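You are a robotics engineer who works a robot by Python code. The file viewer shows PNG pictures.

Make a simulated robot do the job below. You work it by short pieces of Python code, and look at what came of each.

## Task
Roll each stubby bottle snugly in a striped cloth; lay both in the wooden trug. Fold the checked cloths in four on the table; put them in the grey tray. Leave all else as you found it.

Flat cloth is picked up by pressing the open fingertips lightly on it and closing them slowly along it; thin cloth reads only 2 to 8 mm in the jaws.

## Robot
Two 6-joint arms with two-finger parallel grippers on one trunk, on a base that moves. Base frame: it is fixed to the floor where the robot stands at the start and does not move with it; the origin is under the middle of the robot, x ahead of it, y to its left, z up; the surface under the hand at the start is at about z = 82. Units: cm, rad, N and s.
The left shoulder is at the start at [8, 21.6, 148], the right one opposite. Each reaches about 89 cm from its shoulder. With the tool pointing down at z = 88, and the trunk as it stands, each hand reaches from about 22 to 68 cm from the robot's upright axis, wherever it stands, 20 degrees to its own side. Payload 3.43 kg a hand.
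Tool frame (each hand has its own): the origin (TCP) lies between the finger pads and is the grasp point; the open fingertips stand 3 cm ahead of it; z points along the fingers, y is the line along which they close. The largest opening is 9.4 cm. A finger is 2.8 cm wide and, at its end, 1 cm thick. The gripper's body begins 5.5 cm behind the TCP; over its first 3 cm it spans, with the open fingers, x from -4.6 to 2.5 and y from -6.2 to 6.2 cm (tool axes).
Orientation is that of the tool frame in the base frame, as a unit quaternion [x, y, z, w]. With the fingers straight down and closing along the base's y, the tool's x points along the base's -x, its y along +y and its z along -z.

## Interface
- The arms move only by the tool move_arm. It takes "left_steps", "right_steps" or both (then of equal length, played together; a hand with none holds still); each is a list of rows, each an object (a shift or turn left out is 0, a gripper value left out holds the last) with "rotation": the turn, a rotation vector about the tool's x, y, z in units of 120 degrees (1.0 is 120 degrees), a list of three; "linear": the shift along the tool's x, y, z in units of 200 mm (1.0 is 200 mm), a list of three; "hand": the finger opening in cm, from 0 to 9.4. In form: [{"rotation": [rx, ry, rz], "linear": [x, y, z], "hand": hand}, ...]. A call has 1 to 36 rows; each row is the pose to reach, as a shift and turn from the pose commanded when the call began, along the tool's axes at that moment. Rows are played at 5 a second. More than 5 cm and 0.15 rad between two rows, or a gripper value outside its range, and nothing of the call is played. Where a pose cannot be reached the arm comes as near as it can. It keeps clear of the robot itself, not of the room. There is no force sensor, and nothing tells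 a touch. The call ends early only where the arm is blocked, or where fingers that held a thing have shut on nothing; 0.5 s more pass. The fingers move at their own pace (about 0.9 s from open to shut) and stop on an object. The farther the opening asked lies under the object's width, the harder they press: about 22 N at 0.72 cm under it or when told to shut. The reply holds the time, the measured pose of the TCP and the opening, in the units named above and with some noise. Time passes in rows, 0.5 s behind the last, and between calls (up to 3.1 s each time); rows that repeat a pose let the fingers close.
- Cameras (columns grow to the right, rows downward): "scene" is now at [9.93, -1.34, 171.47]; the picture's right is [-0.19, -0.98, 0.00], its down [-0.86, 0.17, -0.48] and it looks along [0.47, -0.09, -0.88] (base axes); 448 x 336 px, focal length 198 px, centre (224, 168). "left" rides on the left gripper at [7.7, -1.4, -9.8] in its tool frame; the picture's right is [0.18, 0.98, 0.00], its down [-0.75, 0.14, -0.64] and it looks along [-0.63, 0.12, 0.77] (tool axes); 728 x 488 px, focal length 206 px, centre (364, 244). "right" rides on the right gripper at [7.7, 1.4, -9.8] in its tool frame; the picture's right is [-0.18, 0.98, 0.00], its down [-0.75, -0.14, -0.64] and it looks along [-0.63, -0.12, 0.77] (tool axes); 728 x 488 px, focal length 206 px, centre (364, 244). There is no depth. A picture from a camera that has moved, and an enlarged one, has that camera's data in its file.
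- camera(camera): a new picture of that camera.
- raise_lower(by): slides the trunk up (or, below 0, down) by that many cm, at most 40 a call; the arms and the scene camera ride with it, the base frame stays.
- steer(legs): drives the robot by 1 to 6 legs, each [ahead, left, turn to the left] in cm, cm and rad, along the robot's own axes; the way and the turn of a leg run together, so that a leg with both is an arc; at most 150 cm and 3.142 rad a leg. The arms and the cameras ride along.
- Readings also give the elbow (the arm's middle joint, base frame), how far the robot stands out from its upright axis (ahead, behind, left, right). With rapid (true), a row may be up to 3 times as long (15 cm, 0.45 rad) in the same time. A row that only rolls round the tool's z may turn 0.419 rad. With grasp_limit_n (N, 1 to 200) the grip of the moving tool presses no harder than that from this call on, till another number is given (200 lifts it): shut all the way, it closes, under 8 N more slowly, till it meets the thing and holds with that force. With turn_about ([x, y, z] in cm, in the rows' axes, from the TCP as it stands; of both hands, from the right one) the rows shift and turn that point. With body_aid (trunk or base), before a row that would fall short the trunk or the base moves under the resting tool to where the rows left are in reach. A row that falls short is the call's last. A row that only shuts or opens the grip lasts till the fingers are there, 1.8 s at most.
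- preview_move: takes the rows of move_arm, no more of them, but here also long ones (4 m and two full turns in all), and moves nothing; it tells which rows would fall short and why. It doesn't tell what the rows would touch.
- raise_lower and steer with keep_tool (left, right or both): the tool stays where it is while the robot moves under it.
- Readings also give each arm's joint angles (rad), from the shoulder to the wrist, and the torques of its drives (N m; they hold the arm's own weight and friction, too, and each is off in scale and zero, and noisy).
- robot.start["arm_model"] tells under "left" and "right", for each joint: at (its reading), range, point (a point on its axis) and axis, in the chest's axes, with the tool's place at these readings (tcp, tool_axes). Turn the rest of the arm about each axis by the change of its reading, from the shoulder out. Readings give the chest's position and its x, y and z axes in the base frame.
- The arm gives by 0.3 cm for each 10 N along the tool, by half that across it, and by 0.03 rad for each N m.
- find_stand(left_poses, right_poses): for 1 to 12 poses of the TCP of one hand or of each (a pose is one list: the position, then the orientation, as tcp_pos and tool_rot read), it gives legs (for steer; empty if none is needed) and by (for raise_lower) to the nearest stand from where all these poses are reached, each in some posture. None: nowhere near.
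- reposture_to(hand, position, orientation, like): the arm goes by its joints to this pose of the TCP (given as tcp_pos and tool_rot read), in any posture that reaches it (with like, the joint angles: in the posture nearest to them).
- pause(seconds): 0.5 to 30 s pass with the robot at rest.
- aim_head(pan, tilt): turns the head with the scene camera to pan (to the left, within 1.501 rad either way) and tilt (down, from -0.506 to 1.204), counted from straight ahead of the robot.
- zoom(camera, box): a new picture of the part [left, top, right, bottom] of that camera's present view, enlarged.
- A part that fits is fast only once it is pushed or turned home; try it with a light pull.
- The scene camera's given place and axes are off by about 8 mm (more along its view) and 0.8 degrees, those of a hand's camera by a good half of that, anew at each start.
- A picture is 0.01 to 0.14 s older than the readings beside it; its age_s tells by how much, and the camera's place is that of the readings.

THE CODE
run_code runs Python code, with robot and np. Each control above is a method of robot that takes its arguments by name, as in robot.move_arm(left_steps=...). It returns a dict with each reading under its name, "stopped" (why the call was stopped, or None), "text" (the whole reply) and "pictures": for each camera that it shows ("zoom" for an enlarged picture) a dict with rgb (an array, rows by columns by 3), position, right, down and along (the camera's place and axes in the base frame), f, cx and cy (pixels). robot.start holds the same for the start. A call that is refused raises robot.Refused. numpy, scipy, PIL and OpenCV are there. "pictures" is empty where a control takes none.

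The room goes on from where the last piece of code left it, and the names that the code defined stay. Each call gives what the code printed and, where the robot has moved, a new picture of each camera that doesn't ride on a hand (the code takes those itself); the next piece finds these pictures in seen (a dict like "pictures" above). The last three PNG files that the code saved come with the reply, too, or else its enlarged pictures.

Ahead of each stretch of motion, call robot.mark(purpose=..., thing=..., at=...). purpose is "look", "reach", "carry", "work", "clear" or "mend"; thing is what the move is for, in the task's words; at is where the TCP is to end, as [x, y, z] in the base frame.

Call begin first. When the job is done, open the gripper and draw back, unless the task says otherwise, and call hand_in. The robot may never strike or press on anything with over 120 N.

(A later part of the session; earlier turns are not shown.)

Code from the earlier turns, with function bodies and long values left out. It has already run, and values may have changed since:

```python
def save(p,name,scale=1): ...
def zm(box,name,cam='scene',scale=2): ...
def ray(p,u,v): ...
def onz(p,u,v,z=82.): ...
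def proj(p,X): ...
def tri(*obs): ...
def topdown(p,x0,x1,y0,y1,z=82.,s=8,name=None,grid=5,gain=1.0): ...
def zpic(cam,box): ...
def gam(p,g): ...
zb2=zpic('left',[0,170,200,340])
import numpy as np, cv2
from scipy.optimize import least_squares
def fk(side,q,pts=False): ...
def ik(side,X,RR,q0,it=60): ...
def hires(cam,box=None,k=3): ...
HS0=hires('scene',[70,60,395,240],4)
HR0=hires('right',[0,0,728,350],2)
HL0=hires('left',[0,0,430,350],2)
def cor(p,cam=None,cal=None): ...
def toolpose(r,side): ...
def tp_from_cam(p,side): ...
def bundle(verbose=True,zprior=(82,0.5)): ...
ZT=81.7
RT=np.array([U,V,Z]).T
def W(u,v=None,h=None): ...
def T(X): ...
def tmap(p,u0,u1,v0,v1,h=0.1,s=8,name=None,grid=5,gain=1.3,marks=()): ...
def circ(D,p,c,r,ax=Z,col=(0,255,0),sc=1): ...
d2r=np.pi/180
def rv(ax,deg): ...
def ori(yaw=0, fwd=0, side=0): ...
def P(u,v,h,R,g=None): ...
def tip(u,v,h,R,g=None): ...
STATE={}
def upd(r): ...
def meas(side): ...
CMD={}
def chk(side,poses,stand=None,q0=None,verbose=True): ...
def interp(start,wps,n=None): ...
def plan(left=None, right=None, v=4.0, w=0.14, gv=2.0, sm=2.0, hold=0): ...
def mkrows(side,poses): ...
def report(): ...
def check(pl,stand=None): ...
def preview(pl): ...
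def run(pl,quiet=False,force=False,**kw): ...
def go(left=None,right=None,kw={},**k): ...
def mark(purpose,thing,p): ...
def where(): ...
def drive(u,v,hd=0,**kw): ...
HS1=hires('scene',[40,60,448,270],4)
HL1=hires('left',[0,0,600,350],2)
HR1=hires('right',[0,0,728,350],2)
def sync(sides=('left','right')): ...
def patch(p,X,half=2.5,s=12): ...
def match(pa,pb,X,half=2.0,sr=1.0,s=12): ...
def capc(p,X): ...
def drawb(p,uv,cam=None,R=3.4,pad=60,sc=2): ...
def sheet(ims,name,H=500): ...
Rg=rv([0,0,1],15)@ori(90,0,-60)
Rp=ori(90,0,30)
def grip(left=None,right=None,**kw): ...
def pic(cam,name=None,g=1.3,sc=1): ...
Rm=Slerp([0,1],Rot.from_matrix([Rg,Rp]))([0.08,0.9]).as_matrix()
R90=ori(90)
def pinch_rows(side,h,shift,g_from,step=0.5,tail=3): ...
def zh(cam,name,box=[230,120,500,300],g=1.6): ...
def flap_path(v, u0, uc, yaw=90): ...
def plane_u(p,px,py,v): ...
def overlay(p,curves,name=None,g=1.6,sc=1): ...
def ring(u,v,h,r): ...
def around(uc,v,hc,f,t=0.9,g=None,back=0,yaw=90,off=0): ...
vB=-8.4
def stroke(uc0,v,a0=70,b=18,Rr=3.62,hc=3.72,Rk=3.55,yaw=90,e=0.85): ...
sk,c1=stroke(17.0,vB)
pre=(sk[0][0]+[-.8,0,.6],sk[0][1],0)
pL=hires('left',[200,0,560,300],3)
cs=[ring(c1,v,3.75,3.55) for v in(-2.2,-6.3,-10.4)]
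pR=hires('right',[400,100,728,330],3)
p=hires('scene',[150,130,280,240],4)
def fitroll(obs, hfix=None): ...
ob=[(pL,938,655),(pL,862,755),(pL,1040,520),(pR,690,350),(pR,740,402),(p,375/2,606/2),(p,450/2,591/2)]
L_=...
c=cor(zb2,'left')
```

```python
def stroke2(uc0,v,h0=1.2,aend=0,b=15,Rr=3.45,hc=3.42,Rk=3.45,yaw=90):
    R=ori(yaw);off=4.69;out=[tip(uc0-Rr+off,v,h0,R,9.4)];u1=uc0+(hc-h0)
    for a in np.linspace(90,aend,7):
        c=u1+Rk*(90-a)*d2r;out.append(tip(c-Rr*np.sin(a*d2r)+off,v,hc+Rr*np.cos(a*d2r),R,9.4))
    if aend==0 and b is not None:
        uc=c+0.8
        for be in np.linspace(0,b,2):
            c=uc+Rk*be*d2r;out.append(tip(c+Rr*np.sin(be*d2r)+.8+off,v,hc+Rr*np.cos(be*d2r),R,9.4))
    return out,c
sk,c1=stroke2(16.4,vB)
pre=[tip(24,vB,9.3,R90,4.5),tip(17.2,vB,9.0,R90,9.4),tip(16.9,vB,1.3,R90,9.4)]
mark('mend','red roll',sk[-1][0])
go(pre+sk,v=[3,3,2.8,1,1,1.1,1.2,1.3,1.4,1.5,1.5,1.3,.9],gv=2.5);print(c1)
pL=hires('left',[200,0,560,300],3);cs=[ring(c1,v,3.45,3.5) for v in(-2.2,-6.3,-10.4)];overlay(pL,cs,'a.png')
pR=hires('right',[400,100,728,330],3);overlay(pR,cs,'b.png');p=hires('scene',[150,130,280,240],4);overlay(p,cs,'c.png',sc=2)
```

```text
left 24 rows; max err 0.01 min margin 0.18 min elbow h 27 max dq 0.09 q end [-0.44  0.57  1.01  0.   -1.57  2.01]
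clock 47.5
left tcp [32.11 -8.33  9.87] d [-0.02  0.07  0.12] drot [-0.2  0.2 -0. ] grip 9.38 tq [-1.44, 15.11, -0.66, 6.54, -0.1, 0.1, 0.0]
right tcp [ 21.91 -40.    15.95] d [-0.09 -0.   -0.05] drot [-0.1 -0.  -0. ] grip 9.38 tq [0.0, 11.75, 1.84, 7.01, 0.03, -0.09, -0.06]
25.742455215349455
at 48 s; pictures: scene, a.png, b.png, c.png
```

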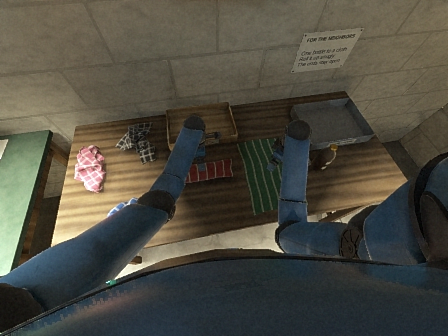

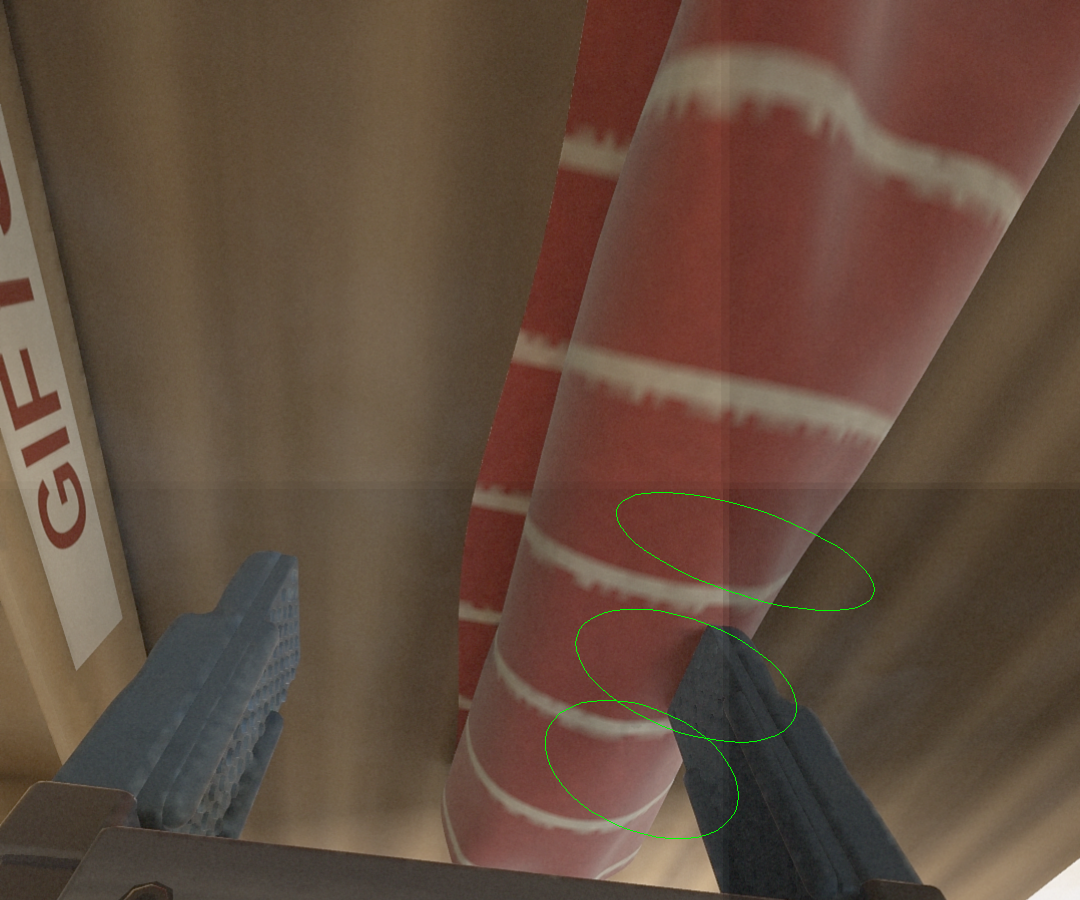

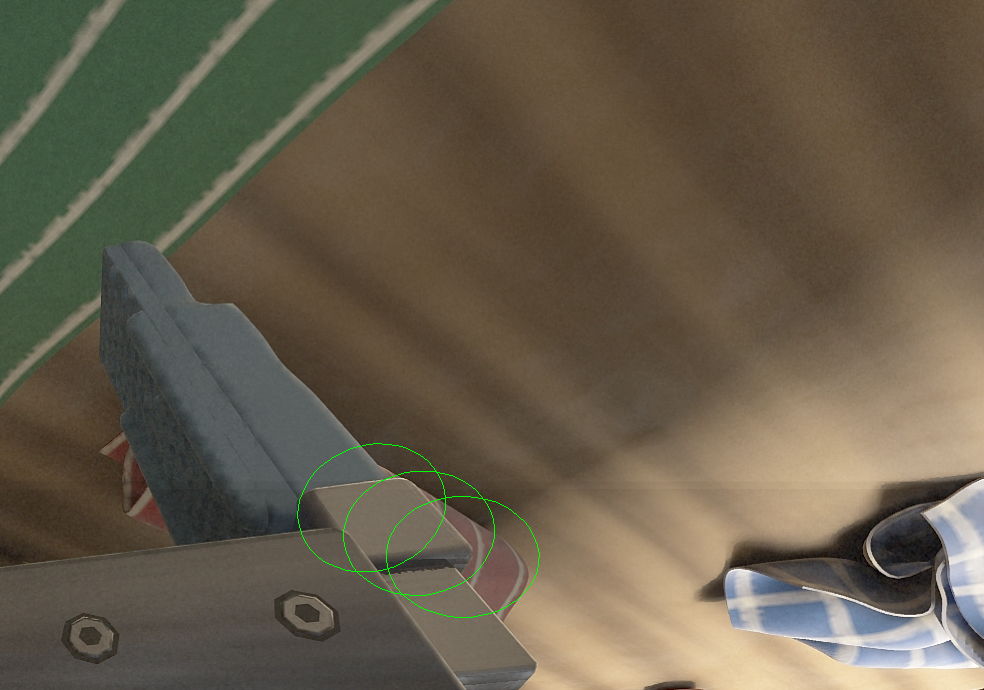

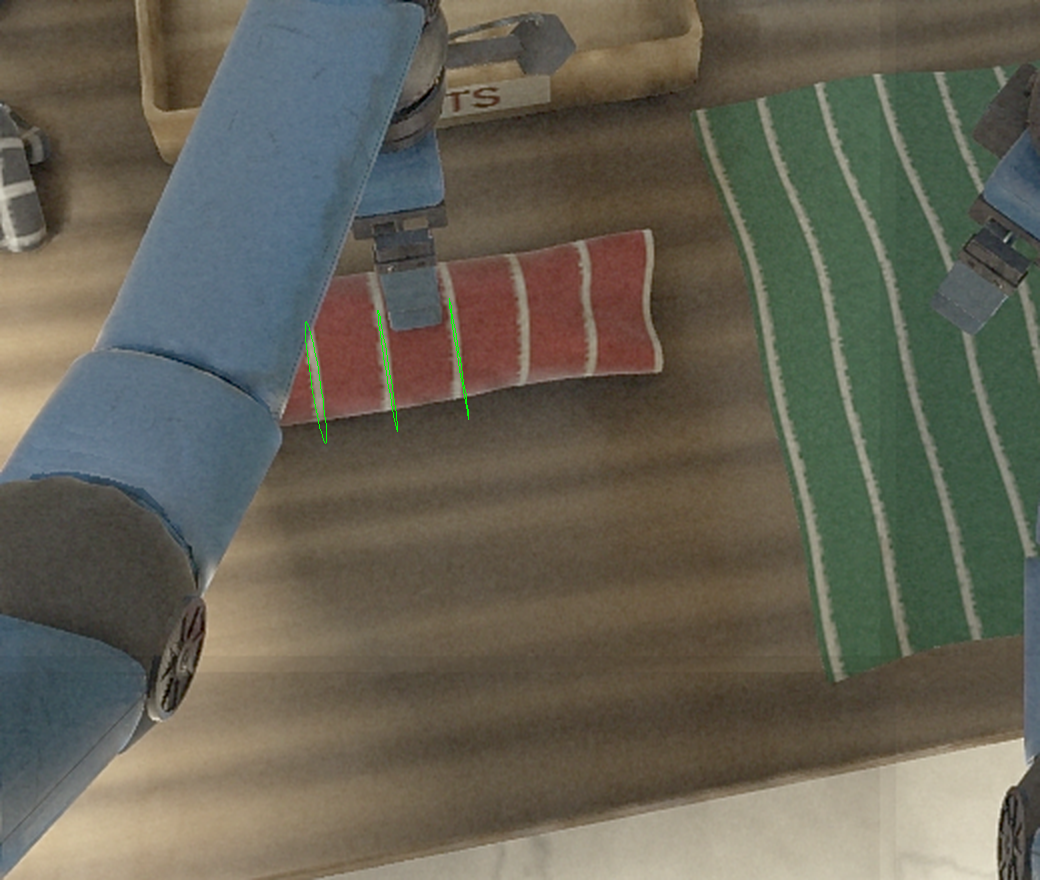

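```python
sk,c1=stroke2(27.3,vB,h0=2.0,aend=30)
pre=[tip(31.6,vB,8.8,R90,9.4),tip(27.9,vB,7.6,R90,9.4),tip(27.7,vB,2.1,R90,9.4)]
post=[(sk[-1][0]+[-1.0,0,3.0],R90,9.4),P(30,-1,15,ori(80,10),9.4)]
mark('work','red roll',sk[-1][0])
go(pre+sk+post,v=[1.8,2.5,2.4,1,1,1,1,1,.9,.8,.6,2,3.5]);print(c1)
pL=hires('left',[200,0,560,300],3);cs=[ring(c1,v,3.45,3.5) for v in(-2.2,-6.3,-10.4)];overlay(pL,cs,'a.png')
p=hires('scene',[150,130,280,240],5);overlay(p,cs,'c.png',sc=2)
```

```text
left 22 rows; max err 0.01 min margin 0.30 min elbow h 29 max dq 0.22 q end [-0.34  0.32  1.55 -0.06 -1.71  1.73]
clock 52.4
left tcp [29.93 -0.93 14.99] d [-0.07  0.07 -0.01] drot [-0.2  0.2 -0. ] grip 9.35 tq [-2.16, 13.77, -0.99, 7.64, -0.15, 0.03, 0.09]
right tcp [ 21.97 -40.01  15.93] d [-0.03 -0.01 -0.07] drot [-0. -0.  0.] grip 9.38 tq [-0.09, 11.34, 1.95, 7.09, -0.02, -0.08, -0.05]
32.33283155162826
at 52 s; pictures: scene, a.png, c.png
```

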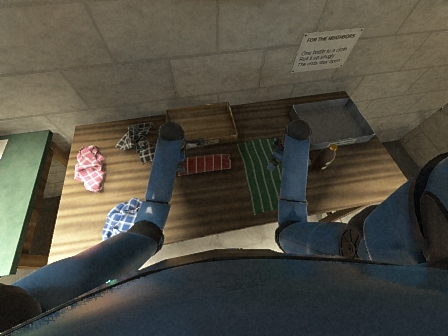

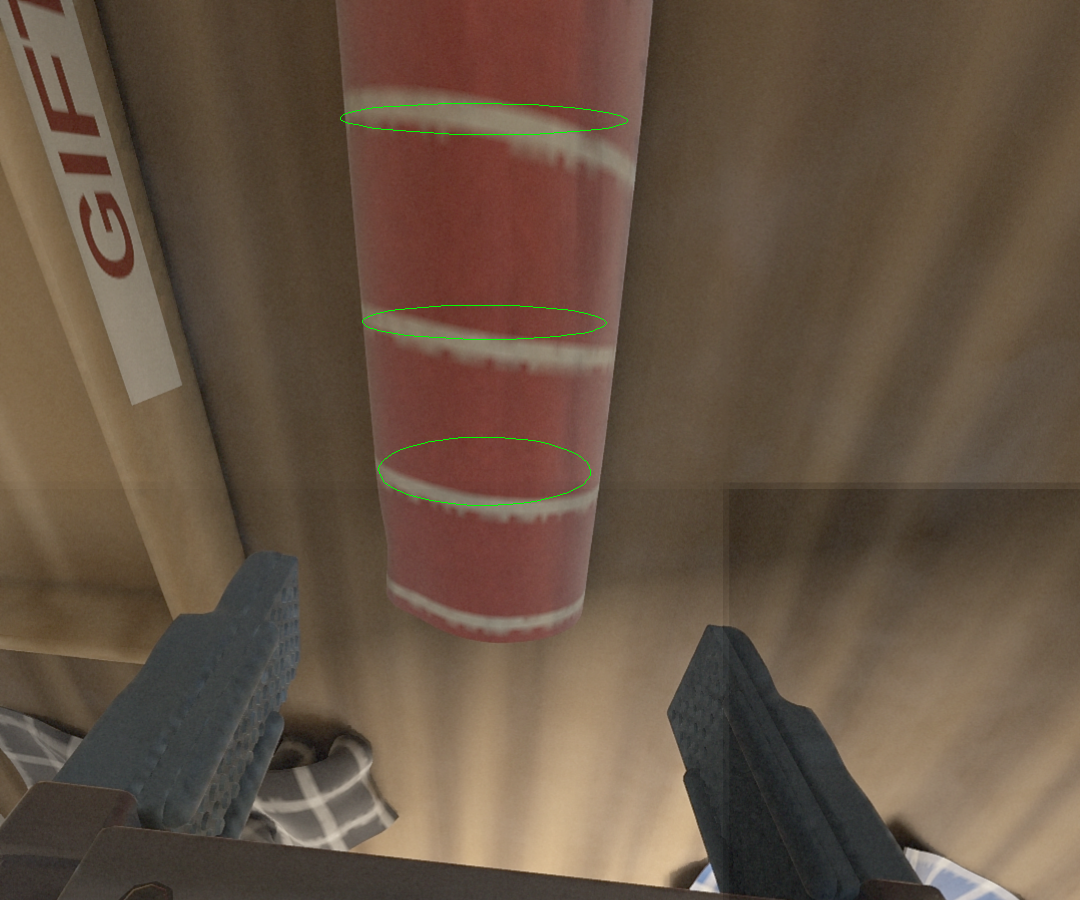

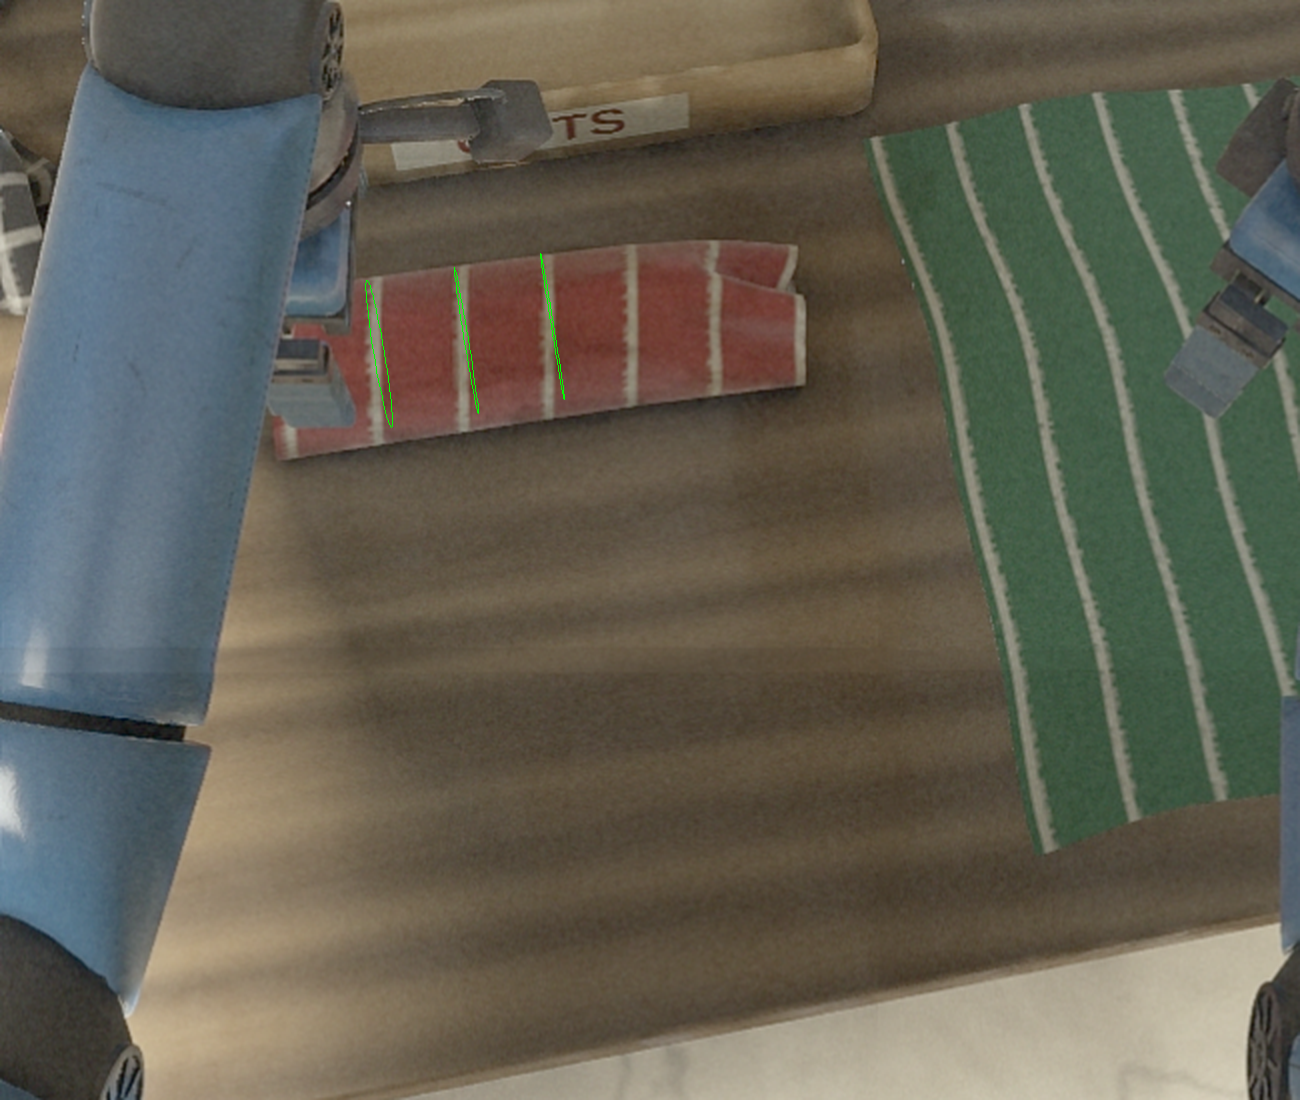

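```python
pA=pic('left','a.png',sc=1.5)
# earlier right/left camera views at the hem pinch, rebuilt from their tool poses
def fakecam(side,x,R):
    ref=HL1 if side=='left' else HR1
    x0,R0={'left':(np.array([22.52,47.23,14.42]),ori(0)),'right':(np.array([29.56,-39.75,20.22]),ori(0))}[side]
    M=RT@R@R0.T@RT.T
    return dict(cam=side,position=W(x)+M@(np.array(ref['position'])-W(x0)),right=M@ref['right'],down=M@ref['down'],along=M@ref['along'],f=206.,cx=364.,cy=244.)
cR=cor(fakecam('right',np.array([7.03,-17.98,3.36]),R90));cL=cor(fakecam('left',np.array([7.2,-.05,3.42]),R90))
def lineplane(c,a,b):
    o,d1=ray(c,*a);_,d2=ray(c,*b);n=np.cross(d1,d2);return o,n/np.linalg.norm(n)
def at_h(c,a,b,h=0):
    o,n=lineplane(c,a,b);o=T(o);n=RT.T@n
    # line n0*u+n1*v=k at height h
    return n[:2]/np.linalg.norm(n[:2]),(n@o-n[2]*h)/np.linalg.norm(n[:2])
for nm,c,a,b in(('R wire1',cR,(465,217),(553,318)),('R wire2',cR,(520,172),(728,345)),('R wire3',cR,(520,172),(728,295)),('R w4',cR,(487,62),(728,45)),('R w5',cR,(487,72),(728,80)),('R col top',cR,(520,82),(728,85)),('R col bot',cR,(505,150),(728,262)),
                ('L wire1',cL,(475,198),(728,412)),('L wire2',cL,(495,165),(728,255)),('L w3',cL,(497,167),(728,300)),('L w4',cL,(600,66),(728,64)),('L col top',cL,(548,71),(728,73)),('L col bot',cL,(510,140),(728,235))):
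    n,k=at_h(c,a,b);print(nm,'u at v=-7,+3,-17,+13,-27:',[round((k-n[1]*v)/n[0],1) for v in(-7,3,-17,13,-27)])
print('anchor',T(tri((cR,520,172),(cL,497,166))[0]),T(tri((cR,583,62),(cL,600,66))[0]))
print(where())
```

```text
R wire1 u at v=-7,+3,-17,+13,-27: [np.float64(-6.6), np.float64(-13.9), np.float64(0.7), np.float64(-21.1), np.float64(7.9)]
R wire2 u at v=-7,+3,-17,+13,-27: [np.float64(-16.4), np.float64(-27.8), np.float64(-5.0), np.float64(-39.2), np.float64(6.3)]
R wire3 u at v=-7,+3,-17,+13,-27: [np.float64(-19.6), np.float64(-33.7), np.float64(-5.5), np.float64(-47.8), np.float64(8.6)]
R w4 u at v=-7,+3,-17,+13,-27: [np.float64(-134.6), np.float64(-211.2), np.float64(-57.9), np.float64(-287.9), np.float64(18.7)]
R w5 u at v=-7,+3,-17,+13,-27: [np.float64(-81.1), np.float64(-128.3), np.float64(-34.0), np.float64(-175.5), np.float64(13.2)]
R col top u at v=-7,+3,-17,+13,-27: [np.float64(-85.2), np.float64(-135.8), np.float64(-34.6), np.float64(-186.5), np.float64(16.0)]
R col bot u at v=-7,+3,-17,+13,-27: [np.float64(-23.1), np.float64(-39.2), np.float64(-7.1), np.float64(-55.2), np.float64(8.9)]
L wire1 u at v=-7,+3,-17,+13,-27: [np.float64(9.8), np.float64(-11.8), np.float64(31.5), np.float64(-33.4), np.float64(53.1)]
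L wire2 u at v=-7,+3,-17,+13,-27: [np.float64(16.0), np.float64(-55.6), np.float64(87.6), np.float64(-127.1), np.float64(159.2)]
L w3 u at v=-7,+3,-17,+13,-27: [np.float64(8.8), np.float64(-29.9), np.float64(47.5), np.float64(-68.6), np.float64(86.1)]
L w4 u at v=-7,+3,-17,+13,-27: [np.float64(12.7), np.float64(64.1), np.float64(-38.7), np.float64(115.4), np.float64(-90.0)]
L col top u at v=-7,+3,-17,+13,-27: [np.float64(13.3), np.float64(70.9), np.float64(-44.3), np.float64(128.5), np.float64(-101.9)]
L col bot u at v=-7,+3,-17,+13,-27: [np.float64(5.2), np.float64(-62.9), np.float64(73.4), np.float64(-131.0), np.float64(141.5)]
anchor [-37.41   7.69 -51.65] [-42.64 -17.68 -47.76]
(np.float64(-25.136455958957477), np.float64(-6.998632729012539), np.float64(144.05), np.float64(0.028391033101303635))
at 52 s; pictures: a.png
```

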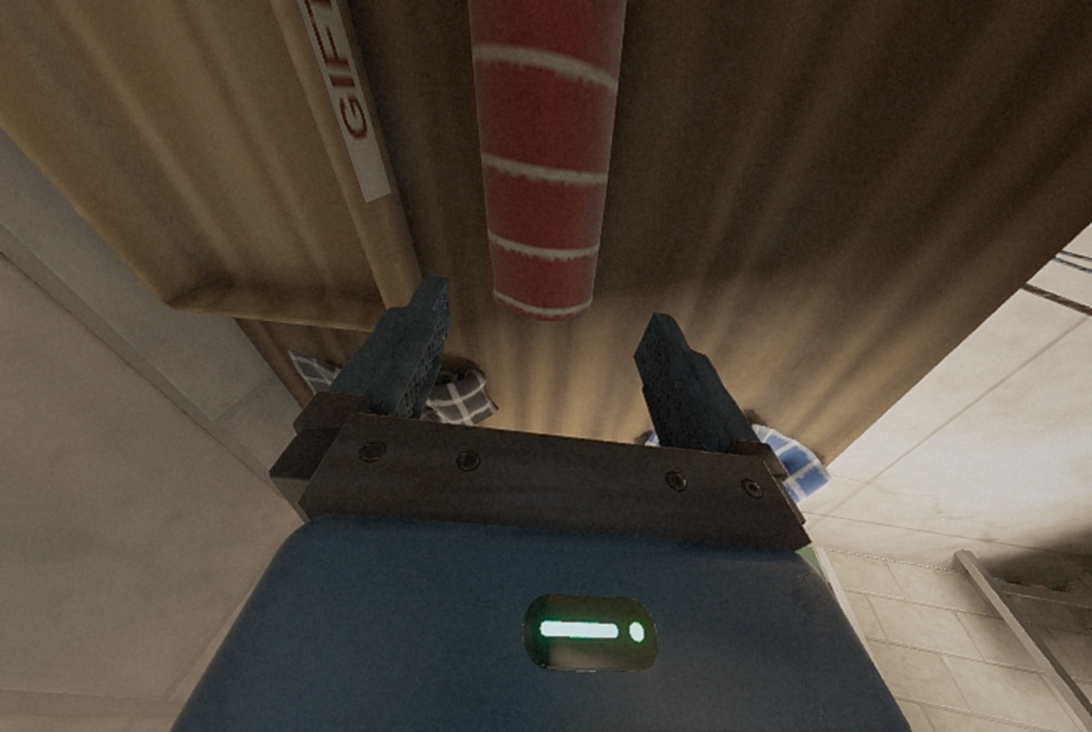

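```python
gp=np.array([22.35,-64.4,7.0]);G=gp-1.3*Rg[:,2]
pl=plan(right=[(G-9*Rg[:,2]+[0,0,.5],Rg,9.4),(G,Rg,9.4)],v=[4,2.6])
preview(pl)
mark('reach','second stubby bottle',G)
run(pl)
p=pic('right');drawb(p,(22.35,-64.4),R=3.35,pad=250,sc=1).save('a.png')
```

```text
every row is in reach
right 17 rows; max err 0.01 min margin 0.15 min elbow h 26 max dq 0.11 q end [ 0.47  0.12  1.28 -1.02 -0.86 -1.82]
clock 56.1
left tcp [29.93 -0.94 14.95] d [-0.07  0.06 -0.05] drot [-0.1  0.3  0. ] grip 9.35 tq [-2.05, 12.99, -0.66, 7.49, -0.09, 0.04, 0.02]
right tcp [ 22.   -63.34   7.59] d [-0.06 -0.03 -0.06] drot [ 0.1  0.2 -0.3] grip 9.38 tq [0.21, 13.22, 1.81, 7.36, -1.18, 0.09, -0.02]
at 56 s; pictures: scene, a.png
```

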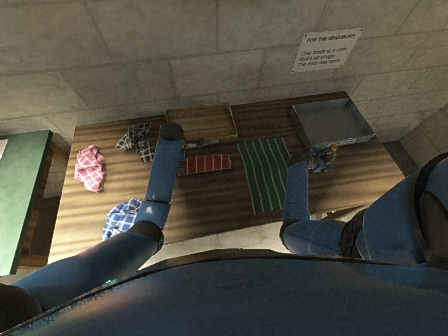

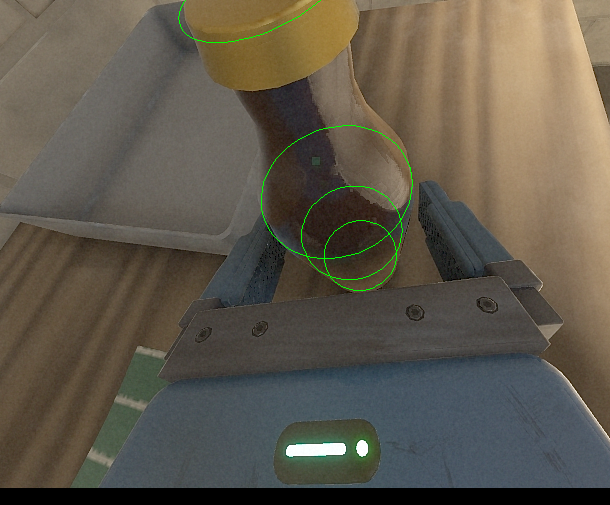

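```python
grip(right=0,quiet=True);print(STATE['right_grip_width'])
assert 6.3<STATE['right_grip_width']<7.3
bp=np.array([21.9,-39.3,3.68]);Gp=bp-1.3*Rp[:,2]
pl=plan(right=[(G+[0,.5,3.5],Rm[0],0),(Gp+[0,-2.5,4.5],Rm[1],0),(Gp+[0,0,1.2],Rp,0),(Gp,Rp,0)],v=[2.5,4,2.2,0.8])
mark('carry','second stubby bottle onto the green striped cloth',Gp)
run(pl)
p=pic('right','a.png');p=hires('scene',[220,120,340,230],4);save(gam(p,1.3),'b.png',2)
```

```text
right 1 rows; max err 0.00 min margin 1.15 min elbow h 27 max dq 0.00 q end [ 0.47  0.12  1.28 -1.02 -0.86 -1.82]
6.94
right 17 rows; max err 0.01 min margin 0.17 min elbow h 27 max dq 0.14 q end [ 0.51  0.27  1.23  0.46 -1.75 -2.05]
clock 61.8
left tcp [29.98 -0.97 14.93] d [-0.02  0.03 -0.07] drot [0.1 0.2 0.1] grip 9.35 tq [-2.07, 13.08, -0.53, 7.5, -0.04, 0.06, 0.0]
right tcp [ 21.84 -39.9    4.81] d [-0.06  0.05  0.  ] drot [-0.3  0.1 -0. ] grip 6.94 tq [-0.09, 17.13, 1.8, 7.98, 1.26, -0.55, -0.07]
at 62 s; pictures: scene, a.png, b.png
```

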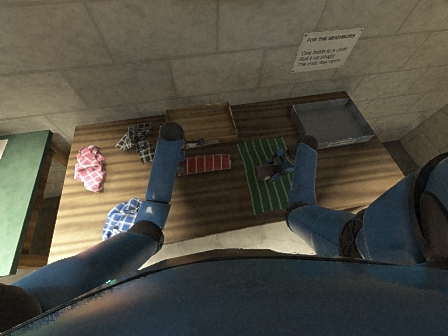

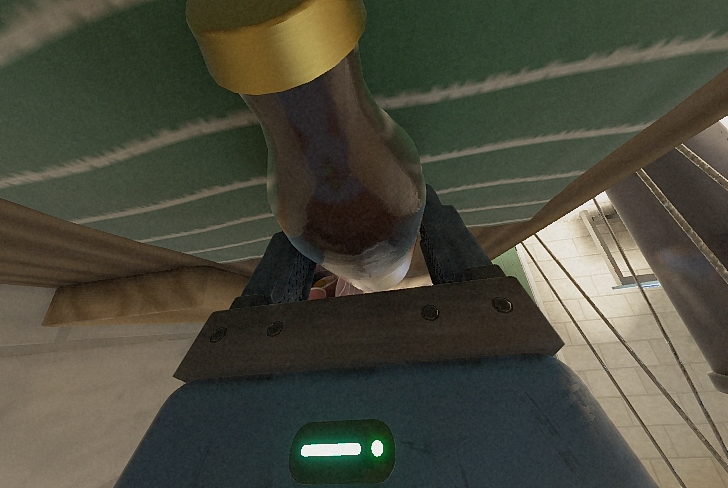

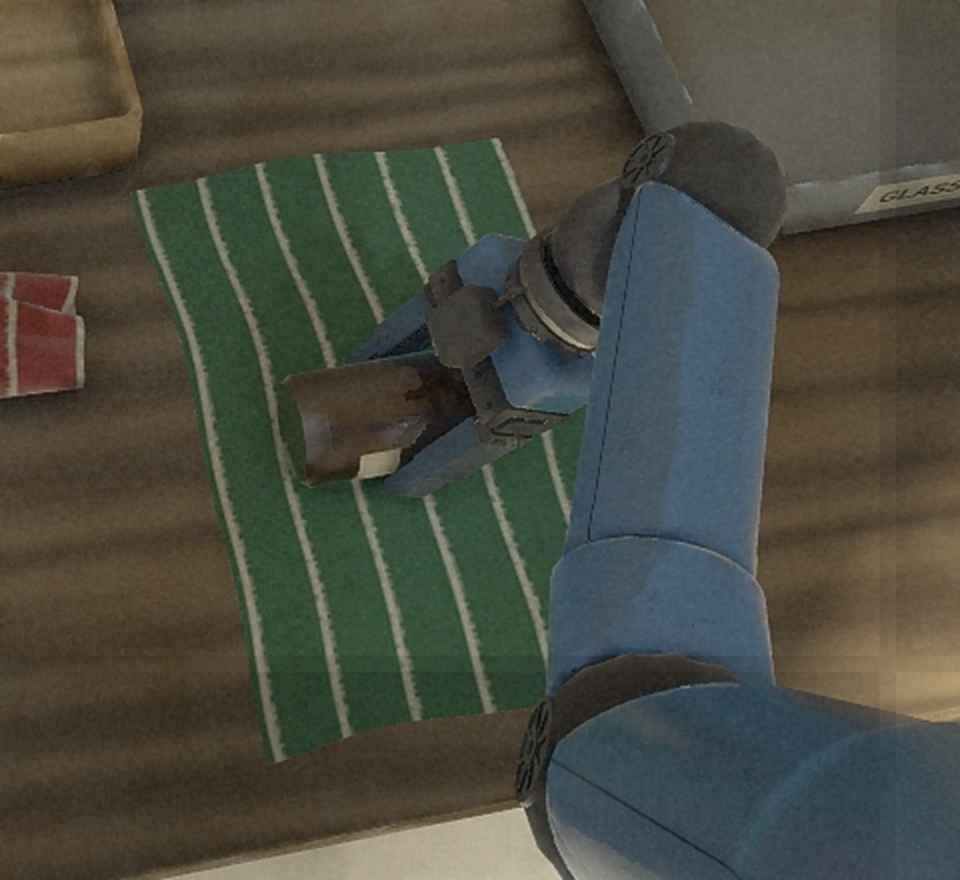

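```python
mark('clear','second stubby bottle',(15,-48,12.5))
x=Gp+[0,0,-.05]
pl=plan(right=[(x,Rp,7.3),(x,Rp,8.6),(Gp-6*Rp[:,2]+[0,0,1.2],ori(90,0,24),9.4),P(14,-48,13,ori(90,0,3),7)],v=[2,2,2.5,3.5],gv=[2.4,.6,2,2])
# skip the idle start of the opening: the pads only part above 6.4 cm
pl['right']=[(x,Rp,g) for g in(6.4,6.9,7.4)]+pl['right'][4:]
run(pl)
p=hires('scene',[220,120,340,230],4);cs=[ring(21.9,v,3.6,3.35) for v in(-32.4,-37,-43)];overlay(p,cs,'b.png',sc=2)
for nm,pp,a,b,z_ in(('left foot',HS1,408,812,0),('left foot top',HS1,406,786,4),('right foot',HS0,1000,490,0),('right foot',HS0,962,455,0),('right leg top',HS0,1165,400,78),('green foot',HS0,1208,578,0),('left foot',HS0,290,715,0),('left leg',HS0,225,690,78)):
    print(nm,T(onz(cor(pp),a,b,z_)))
print('L0 foot',T(onz(cor(HL0),790,392,4)),T(onz(cor(HL0),840,585,4)))
```

```text
right 12 rows; max err 0.00 min margin 0.05 min elbow h 26 max dq 0.14 q end [ 0.58  0.07  1.84  0.05 -1.94 -2.14]
clock 65.7
left tcp [29.93 -0.93 14.96] d [-0.07  0.07 -0.04] drot [-0.1  0.3  0. ] grip 9.35 tq [-2.32, 12.9, -0.66, 7.76, -0.09, 0.07, -0.03]
right tcp [ 13.89 -47.93  12.95] d [-0.11  0.07 -0.05] drot [ 0.1  0.1 -0.2] grip 7.17 tq [0.05, 11.44, 1.92, 6.81, 0.04, -0.13, -0.06]
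left foot [  3.96  47.76 -81.7 ]
left foot top [  8.04  46.77 -77.7 ]
right foot [  14.52 -111.82  -81.7 ]
right foot [  25.55 -107.93  -81.7 ]
right leg top [ -0.63 -88.91  -3.7 ]
green foot [ -19.08 -145.3   -81.7 ]
left foot [ 15.26  54.17 -81.7 ]
left leg [-0.15 36.76 -3.7 ]
L0 foot [ 60.79  72.39 -77.7 ] [148.21 106.82 -77.7 ]
at 66 s; pictures: scene, b.png
```

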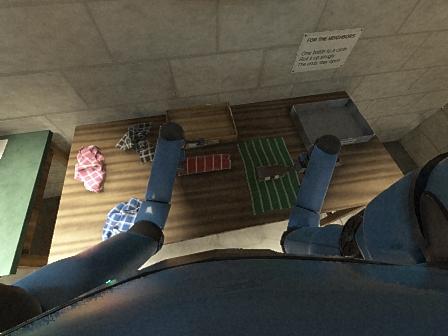

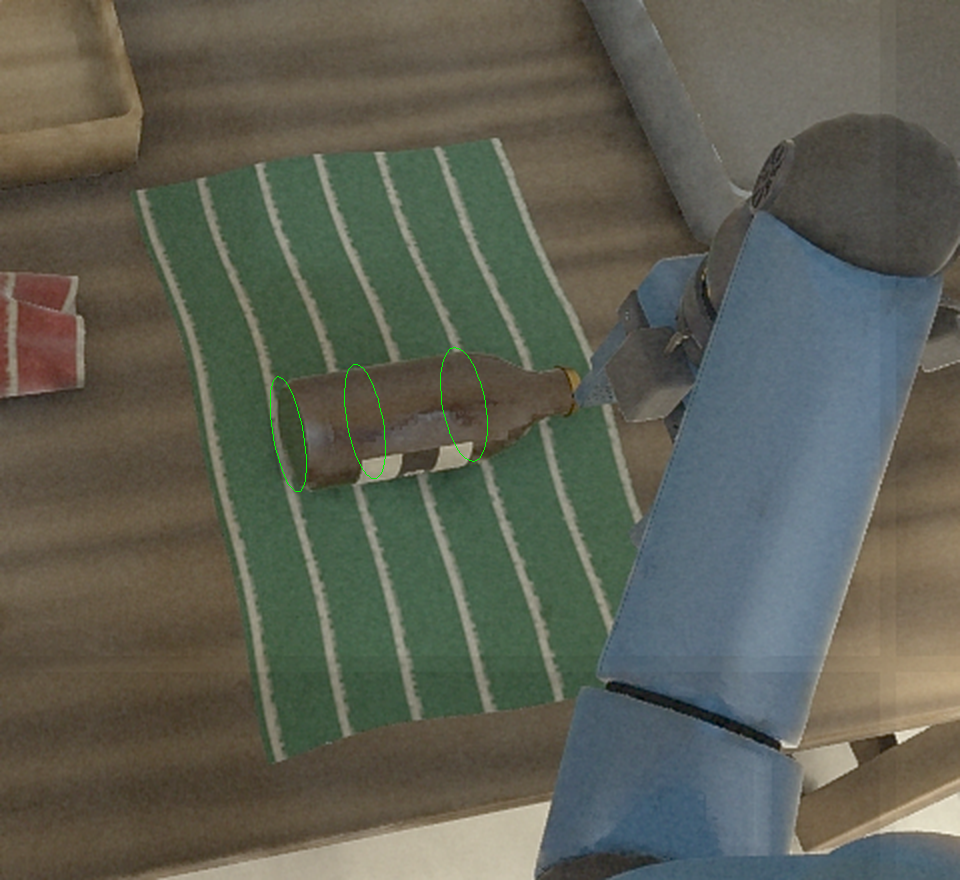

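```python
for stand in((-20,-39,144),(-21,-39,144)):
    print(stand)
    fp=flap_path(-49.3,8.7,21.8);sk,c=stroke2(33.5,-39.5,aend=10)
    chk('right',[CMD['right'],tip(7,-49.3,0.3,R90)]+fp+[sk[0],sk[3],sk[-1]],stand)
    fp=flap_path(-31.3,8.9,21.8)
    chk('left',[P(35,-33,15,ori(80,10)),P(14,-31,13,R90),tip(7,-31.3,0.3,R90)]+fp+[sk[0],sk[-1]],stand)
pS=hires('scene',[225,120,330,230],5);tmap(pS,0,48,-60,-22,s=18,name='a.png')
```

```text
(-20, -39, 144)
  [ 14. -48.  13.] [-0.42 -0.17  2.1   0.05 -1.9  -1.14] err 0.00 mg 0.11 elbow [-14. -62.  26.]
  [  7.  -49.3   3.3] [-0.53 -0.37  1.95 -0.   -1.58 -1.04] err 0.00 mg 0.43 elbow [-20. -65.  27.]
  [  9.27 -49.3    5.98] [-0.49 -0.32  2.   -0.   -1.68 -1.08] err 0.00 mg 0.33 elbow [-19. -64.  27.]
  [ 12.41 -49.3   10.86] [-0.46 -0.27  2.11 -0.03 -1.78 -1.12] err 0.00 mg 0.23 elbow [-17. -63.  26.]
  [ 18.05 -49.3   13.21] [-0.37 -0.09  2.02 -0.01 -1.9  -1.21] err 0.00 mg 0.11 elbow [-12. -60.  26.]
  [ 22.61 -49.3   12.37] [-0.29  0.11  1.76  0.04 -2.01 -1.26] err 0.01 mg 0.00 elbow [ -5. -58.  27.]
  [ 25.46 -49.3   11.48] [-0.26  0.26  1.52  0.08 -2.01 -1.29] err 1.24 mg 0.00 elbow [  0. -57.  28.]
  [ 27.06 -49.3   10.22] [-0.24  0.34  1.35  0.09 -2.01 -1.3 ] err 0.64 mg 0.00 elbow [  3. -57.  29.]
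  [ 34.74 -39.5    4.2 ] [-0.42  0.48  0.97 -0.   -1.46 -1.15] err 0.00 mg 0.55 elbow [  6. -52.  32.]
  [ 38.93 -39.5    7.97] [-0.39  0.61  0.88 -0.   -1.49 -1.18] err 0.01 mg 0.52 elbow [ 10. -51.  35.]
  [ 44.63 -39.5    9.82] [-0.36  0.96  0.26 -0.   -1.22 -1.21] err 0.01 mg 0.23 elbow [ 18. -49.  45.]
  [ 35. -33.  15.] [-0.34  0.32  1.56 -0.06 -1.72  1.73] err 0.00 mg 0.29 elbow [  2. -22.  29.]
  [ 14. -31.  13.] [-0.48 -0.15  2.07  0.   -1.93  2.05] err 0.00 mg 0.08 elbow [-14. -17.  26.]
  [  7.  -31.3   3.3] [-0.63 -0.33  1.92  0.   -1.59  2.2 ] err 0.00 mg 0.42 elbow [-19. -13.  27.]
  [  9.46 -31.3    5.94] [-0.57 -0.28  1.96  0.   -1.69  2.14] err 0.00 mg 0.32 elbow [-17. -14.  26.]
  [ 12.55 -31.3   10.72] [-0.54 -0.23  2.07 -0.04 -1.78  2.1 ] err 0.00 mg 0.22 elbow [-16. -15.  26.]
  [ 18.05 -31.3   13.01] [-0.44 -0.06  1.99 -0.02 -1.89  2.01] err 0.01 mg 0.11 elbow [-11. -18.  26.]
  [ 22.46 -31.3   12.23] [-0.36  0.13  1.74  0.05 -2.    1.94] err 0.00 mg 0.01 elbow [ -4. -20.  27.]
  [ 25.26 -31.3   11.48] [-0.31  0.27  1.5   0.1  -2.01  1.91] err 0.92 mg 0.00 elbow [  1. -22.  28.]
  [ 26.86 -31.3   10.22] [-0.29  0.35  1.33  0.11 -2.01  1.89] err 0.28 mg 0.00 elbow [  3. -22.  30.]
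  [ 34.74 -39.5    4.2 ] [-0.44  0.5   0.95  0.   -1.45  2.01] err 0.00 mg 0.56 elbow [  7. -26.  32.]
  [ 44.63 -39.5    9.82] [-0.37  0.95  0.29  0.   -1.24  1.94] err 0.30 mg 0.26 elbow [ 17. -29.  44.]
(-21, -39, 144)
  [ 14. -48.  13.] [-0.4  -0.15  2.07  0.05 -1.9  -1.15] err 0.00 mg 0.10 elbow [-15. -61.  26.]
  [  7.  -49.3   3.3] [-0.51 -0.35  1.93 -0.   -1.59 -1.06] err 0.00 mg 0.42 elbow [-21. -65.  27.]
  [  9.27 -49.3    5.98] [-0.47 -0.29  1.98 -0.   -1.68 -1.1 ] err 0.00 mg 0.32 elbow [-19. -64.  27.]
  [ 12.41 -49.3   10.86] [-0.44 -0.24  2.09 -0.03 -1.78 -1.14] err 0.00 mg 0.22 elbow [-18. -63.  26.]
  [ 18.05 -49.3   13.21] [-0.36 -0.06  2.   -0.01 -1.9  -1.22] err 0.01 mg 0.11 elbow [-12. -60.  26.]
  [ 22.61 -49.3   12.37] [-0.28  0.14  1.73  0.04 -2.   -1.27] err 0.00 mg 0.01 elbow [ -5. -58.  27.]
  [ 25.46 -49.3   11.48] [-0.25  0.28  1.49  0.08 -2.01 -1.3 ] err 0.92 mg 0.00 elbow [  0. -57.  29.]
  [ 27.06 -49.3   10.22] [-0.23  0.37  1.31  0.09 -2.01 -1.31] err 0.22 mg 0.00 elbow [  3. -57.  30.]
  [ 34.74 -39.5    4.2 ] [-0.42  0.52  0.91 -0.   -1.43 -1.16] err 0.01 mg 0.57 elbow [  6. -52.  33.]
  [ 38.93 -39.5    7.97] [-0.39  0.65  0.8  -0.   -1.46 -1.19] err 0.01 mg 0.55 elbow [ 10. -51.  36.]
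  [ 44.63 -39.5    9.82] [-0.35  0.93  0.33 -0.   -1.26 -1.22] err 2.68 mg 0.30 elbow [ 16. -50.  44.]
  [ 35. -33.  15.] [-0.34  0.34  1.53 -0.06 -1.7   1.72] err 0.00 mg 0.30 elbow [  2. -23.  29.]
  [ 14. -31.  13.] [-0.47 -0.12  2.05  0.   -1.93  2.04] err 0.00 mg 0.08 elbow [-14. -17.  26.]
  [  7.  -31.3   3.3] [-0.61 -0.31  1.91  0.   -1.6   2.18] err 0.00 mg 0.41 elbow [-19. -13.  27.]
  [  9.46 -31.3    5.94] [-0.55 -0.26  1.95  0.   -1.69  2.12] err 0.00 mg 0.32 elbow [-18. -15.  26.]
  [ 12.55 -31.3   10.72] [-0.52 -0.2   2.05 -0.04 -1.79  2.08] err 0.00 mg 0.22 elbow [-16. -16.  26.]
  [ 18.05 -31.3   13.01] [-0.43 -0.04  1.96 -0.02 -1.89  1.99] err 0.01 mg 0.11 elbow [-11. -18.  26.]
  [ 22.46 -31.3   12.23] [-0.35  0.16  1.7   0.05 -1.99  1.94] err 0.00 mg 0.02 elbow [ -4. -21.  27.]
  [ 25.26 -31.3   11.48] [-0.31  0.3   1.46  0.09 -2.01  1.91] err 0.60 mg 0.00 elbow [  0. -22.  29.]
  [ 26.86 -31.3   10.22] [-0.29  0.38  1.29  0.11 -2.    1.89] err 0.00 mg 0.00 elbow [  3. -22.  30.]
  [ 34.74 -39.5    4.2 ] [-0.43  0.54  0.88  0.   -1.42  2.  ] err 0.01 mg 0.59 elbow [  7. -27.  33.]
  [ 44.63 -39.5    9.82] [-0.37  0.88  0.45  0.   -1.32  1.94] err 1.33 mg 0.41 elbow [ 15. -28.  42.]
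at 66 s; pictures: a.png
```

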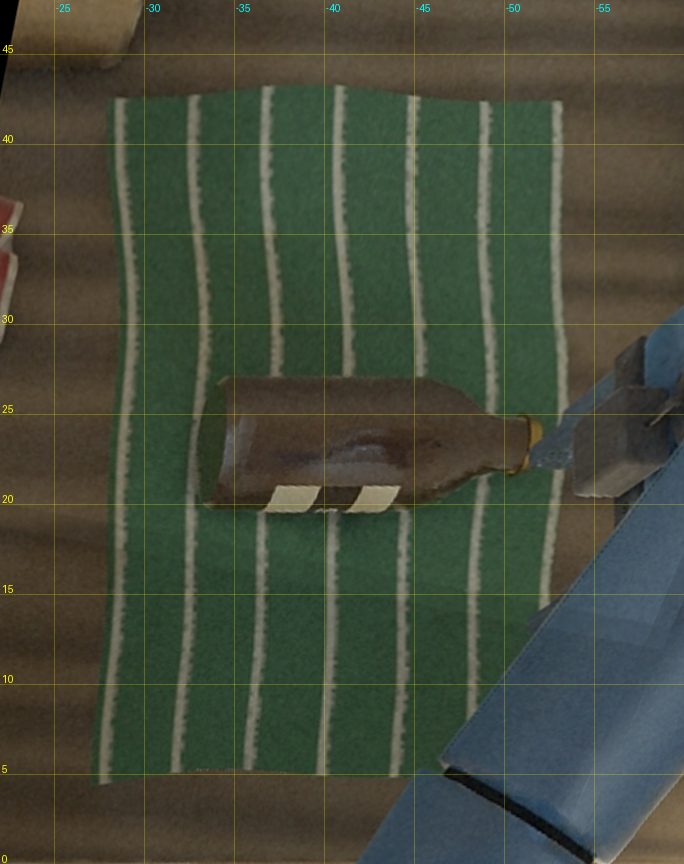

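```python
mark('reach','near hem of the green striped cloth',(7.4,-31,3.3))
t0=STATE['clock'];r=drive(-20,-39,0,keep_tool='right');print(STATE['clock']-t0);report()
pS=hires('scene',[150,130,300,260],4);tmap(pS,-3,48,-60,-18,s=16,name='a.png')
pic('right','b.png')
```

```text
stopped None now [-20.01 -38.89 144.05   0.31] [61.0, 40.0, 35.0, 36.0]
7.099999999999994
left tcp [ 35.07 -32.61  14.95] d [0. 0. 0.] drot [0. 0. 0.] grip 9.35 tq [-1.77, 12.84, -0.59, 7.8, 0.01, 0.12, 0.05]
right tcp [ 13.92 -47.68  12.91] d [0. 0. 0.] drot [0. 0. 0.] grip 7.17 tq [-0.02, 5.73, 1.92, 6.81, 0.04, -0.16, -0.06]
at 73 s; pictures: scene, a.png, b.png
```

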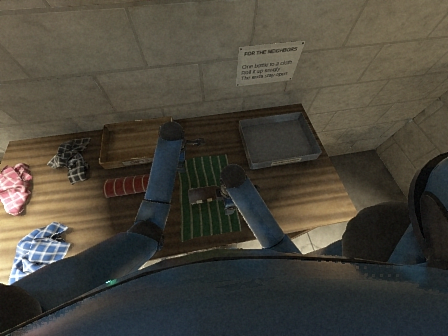

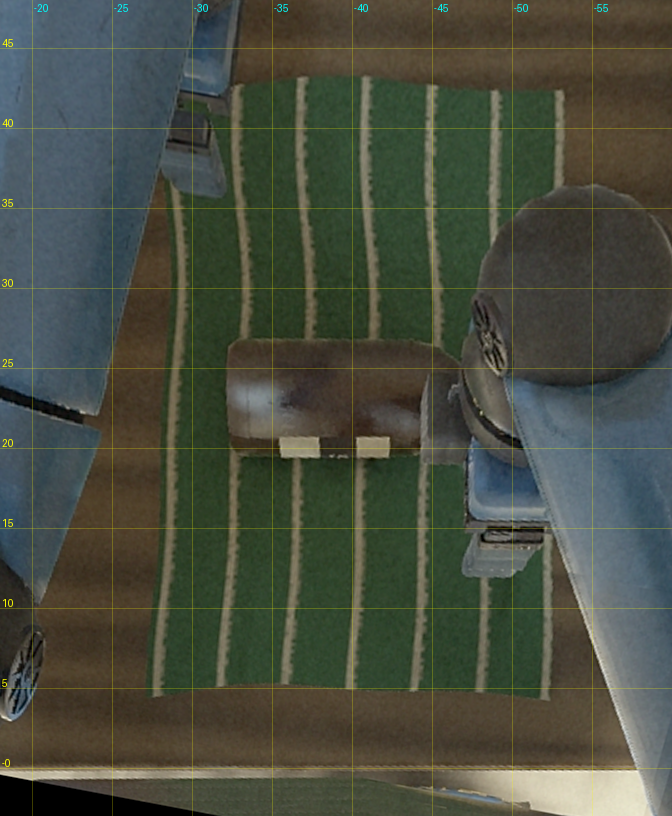

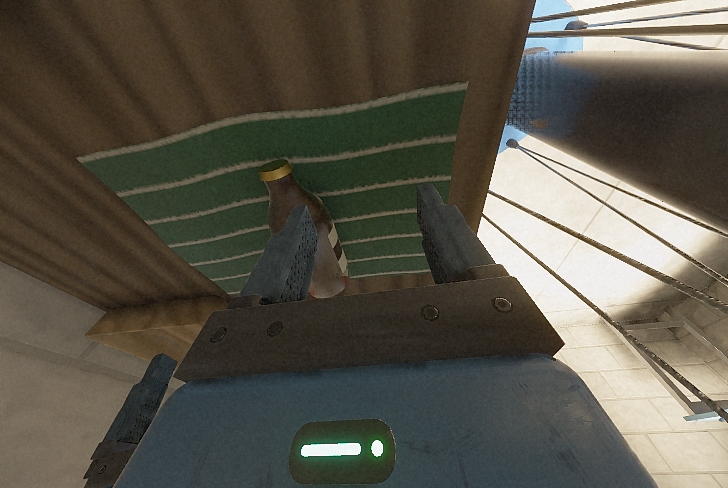

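```python
def sync(sides=('left','right')):
    for s in sides:
        x,R=meas(s);CMD[s]=(x+[.04,-.04 if s=='left' else 0,.07],R,CMD[s][2])
sync()
g0=3.3;uL=5.0+0.55+g0/2;uR=4.7+0.55+g0/2;vL,vR=-30.8,-48.9
L=[P(20,-30.5,13.6,ori(86,4),6),tip(uL+1.5,vL,5.5,R90,g0),tip(uL,vL,1.2,R90,g0),tip(uL,vL,0.25,R90,g0)]
Rr_=[P(11.5,-48.7,11.5,ori(90,1),5),tip(uR+1.0,vR,5.5,R90,g0),tip(uR,vR,1.2,R90,g0),tip(uR,vR,0.2,R90,g0)]
go(L,Rr_,v=[4.2,4,2.2,0.6])
mark('work','near hem of the green striped cloth',CMD['left'][0]+[1.6,0,0])
run({'left':pinch_rows('left',3.25,[1.6,0,0],g0,.55),'right':pinch_rows('right',3.2,[1.6,0,0],g0,.55)},grasp_limit_n=10)
zh('left','a.png');zh('right','b.png')
```

```text
left 13 rows; max err 0.00 min margin 0.14 min elbow h 26 max dq 0.11 q end [-0.61 -0.33  1.92 -0.   -1.59  2.18]
right 13 rows; max err 0.01 min margin 0.11 min elbow h 26 max dq 0.06 q end [-0.54 -0.37  1.95  0.   -1.58 -1.02]
clock 75.6
left tcp [  7.12 -30.8    3.42] d [-0.08  0.    0.17] drot [ 0.2 -0.3 -0. ] grip 3.26 tq [-1.51, 1.12, -0.59, 4.88, 0.27, 0.1, -0.01]
right tcp [  6.82 -48.92   3.37] d [-0.08 -0.02  0.17] drot [0.1 0.1 0.1] grip 3.2 tq [-0.66, -0.23, 1.98, 4.44, 0.35, -0.01, 0.0]
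left 9 rows; max err 0.00 min margin 0.41 min elbow h 27 max dq 0.01 q end [-0.57 -0.29  1.89  0.   -1.6   2.14]
right 9 rows; max err 0.00 min margin 0.42 min elbow h 27 max dq 0.01 q end [-0.51 -0.33  1.92  0.   -1.59 -1.06]
clock 78.5
left tcp [  8.68 -30.8    3.42] d [-0.12 -0.    0.17] drot [-0.2  0.1 -0.1] grip 0.2 tq [-1.29, 1.29, -0.62, 5.58, -0.38, 0.1, 0.03]
right tcp [  8.31 -48.88   3.37] d [-0.19  0.02  0.17] drot [0.2 0.2 0.3] grip 0.2 tq [0.29, 0.39, 1.88, 5.2, -0.57, 0.0, -0.1]
at 79 s; pictures: scene, a.png, b.png
```

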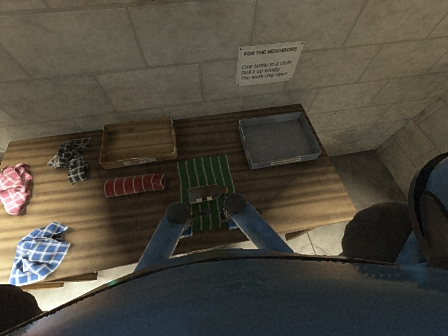

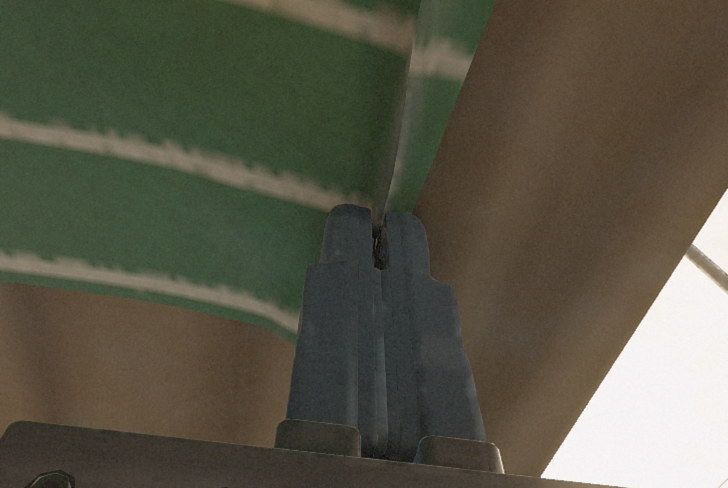

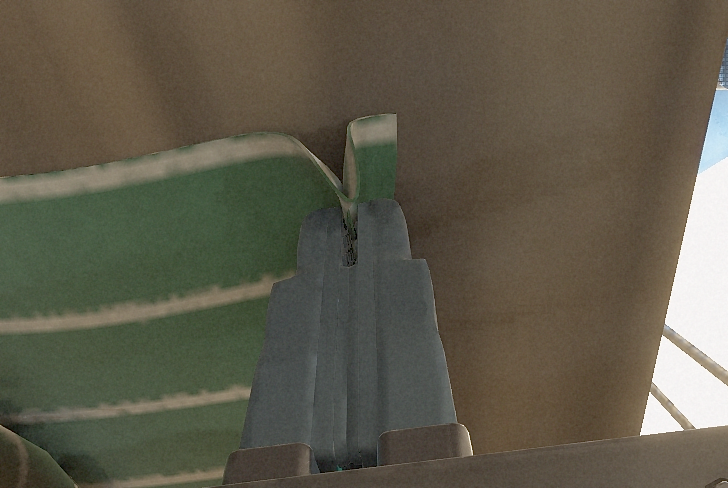

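```python
def flap_path(v,u0,uc,yaw=90,pull=3.0):
    Lf=uc-u0;R=3.58;out=[]
    for ph,sl,f in((12,.3,0),(45,.9,4),(90,1.0,3),(135,.3,-5)):
        a=ph*d2r;rem=Lf-R*a-sl
        out.append(tip(uc-R*np.sin(a)-rem*np.cos(a),v,3.7-R*np.cos(a)+rem*np.sin(a)+(.3 if ph<20 else 0),ori(yaw,f),0))
    out.append(tip(uc+(Lf-np.pi*R)+1.3,v,8.4,ori(yaw,-11),0))
    out.append(tip(uc+(Lf-np.pi*R)+pull,v,7.3,ori(yaw,-17),0))
    return out
L=flap_path(vL,8.7,21.8);Rr_=flap_path(vR,8.4,21.8)
mark('work','green striped cloth over the stubby bottle',L[-1][0])
go(L,Rr_,v=[2,2.8,2.8,2.2,1.4,0.9])
pic('left','a.png',1.6);pic('right','b.png',1.6);p=hires('scene',[150,140,270,240],4);save(gam(p,1.3),'c.png',2)
```

```text
left 15 rows; max err 0.00 min margin 0.03 min elbow h 26 max dq 0.10 q end [-0.29  0.35  1.35  0.09 -1.98  1.88]
right 15 rows; max err 0.00 min margin 0.02 min elbow h 26 max dq 0.11 q end [-0.24  0.33  1.37  0.08 -1.99 -1.3 ]
clock 82.6
left tcp [ 27.57 -30.85  10.12] d [ 0.04 -0.05 -0.05] drot [-0.  -0.3 -0.1] grip 0.2 tq [-1.55, 12.95, -0.32, 6.85, 0.01, -0.44, -0.04]
right tcp [ 27.87 -48.94  10.14] d [ 0.04 -0.04 -0.03] drot [ 0.3 -0.2  0.1] grip 0.2 tq [0.32, 16.63, 1.82, 6.58, -0.07, -0.44, -0.1]
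at 83 s; pictures: scene, a.png, b.png, c.png
```

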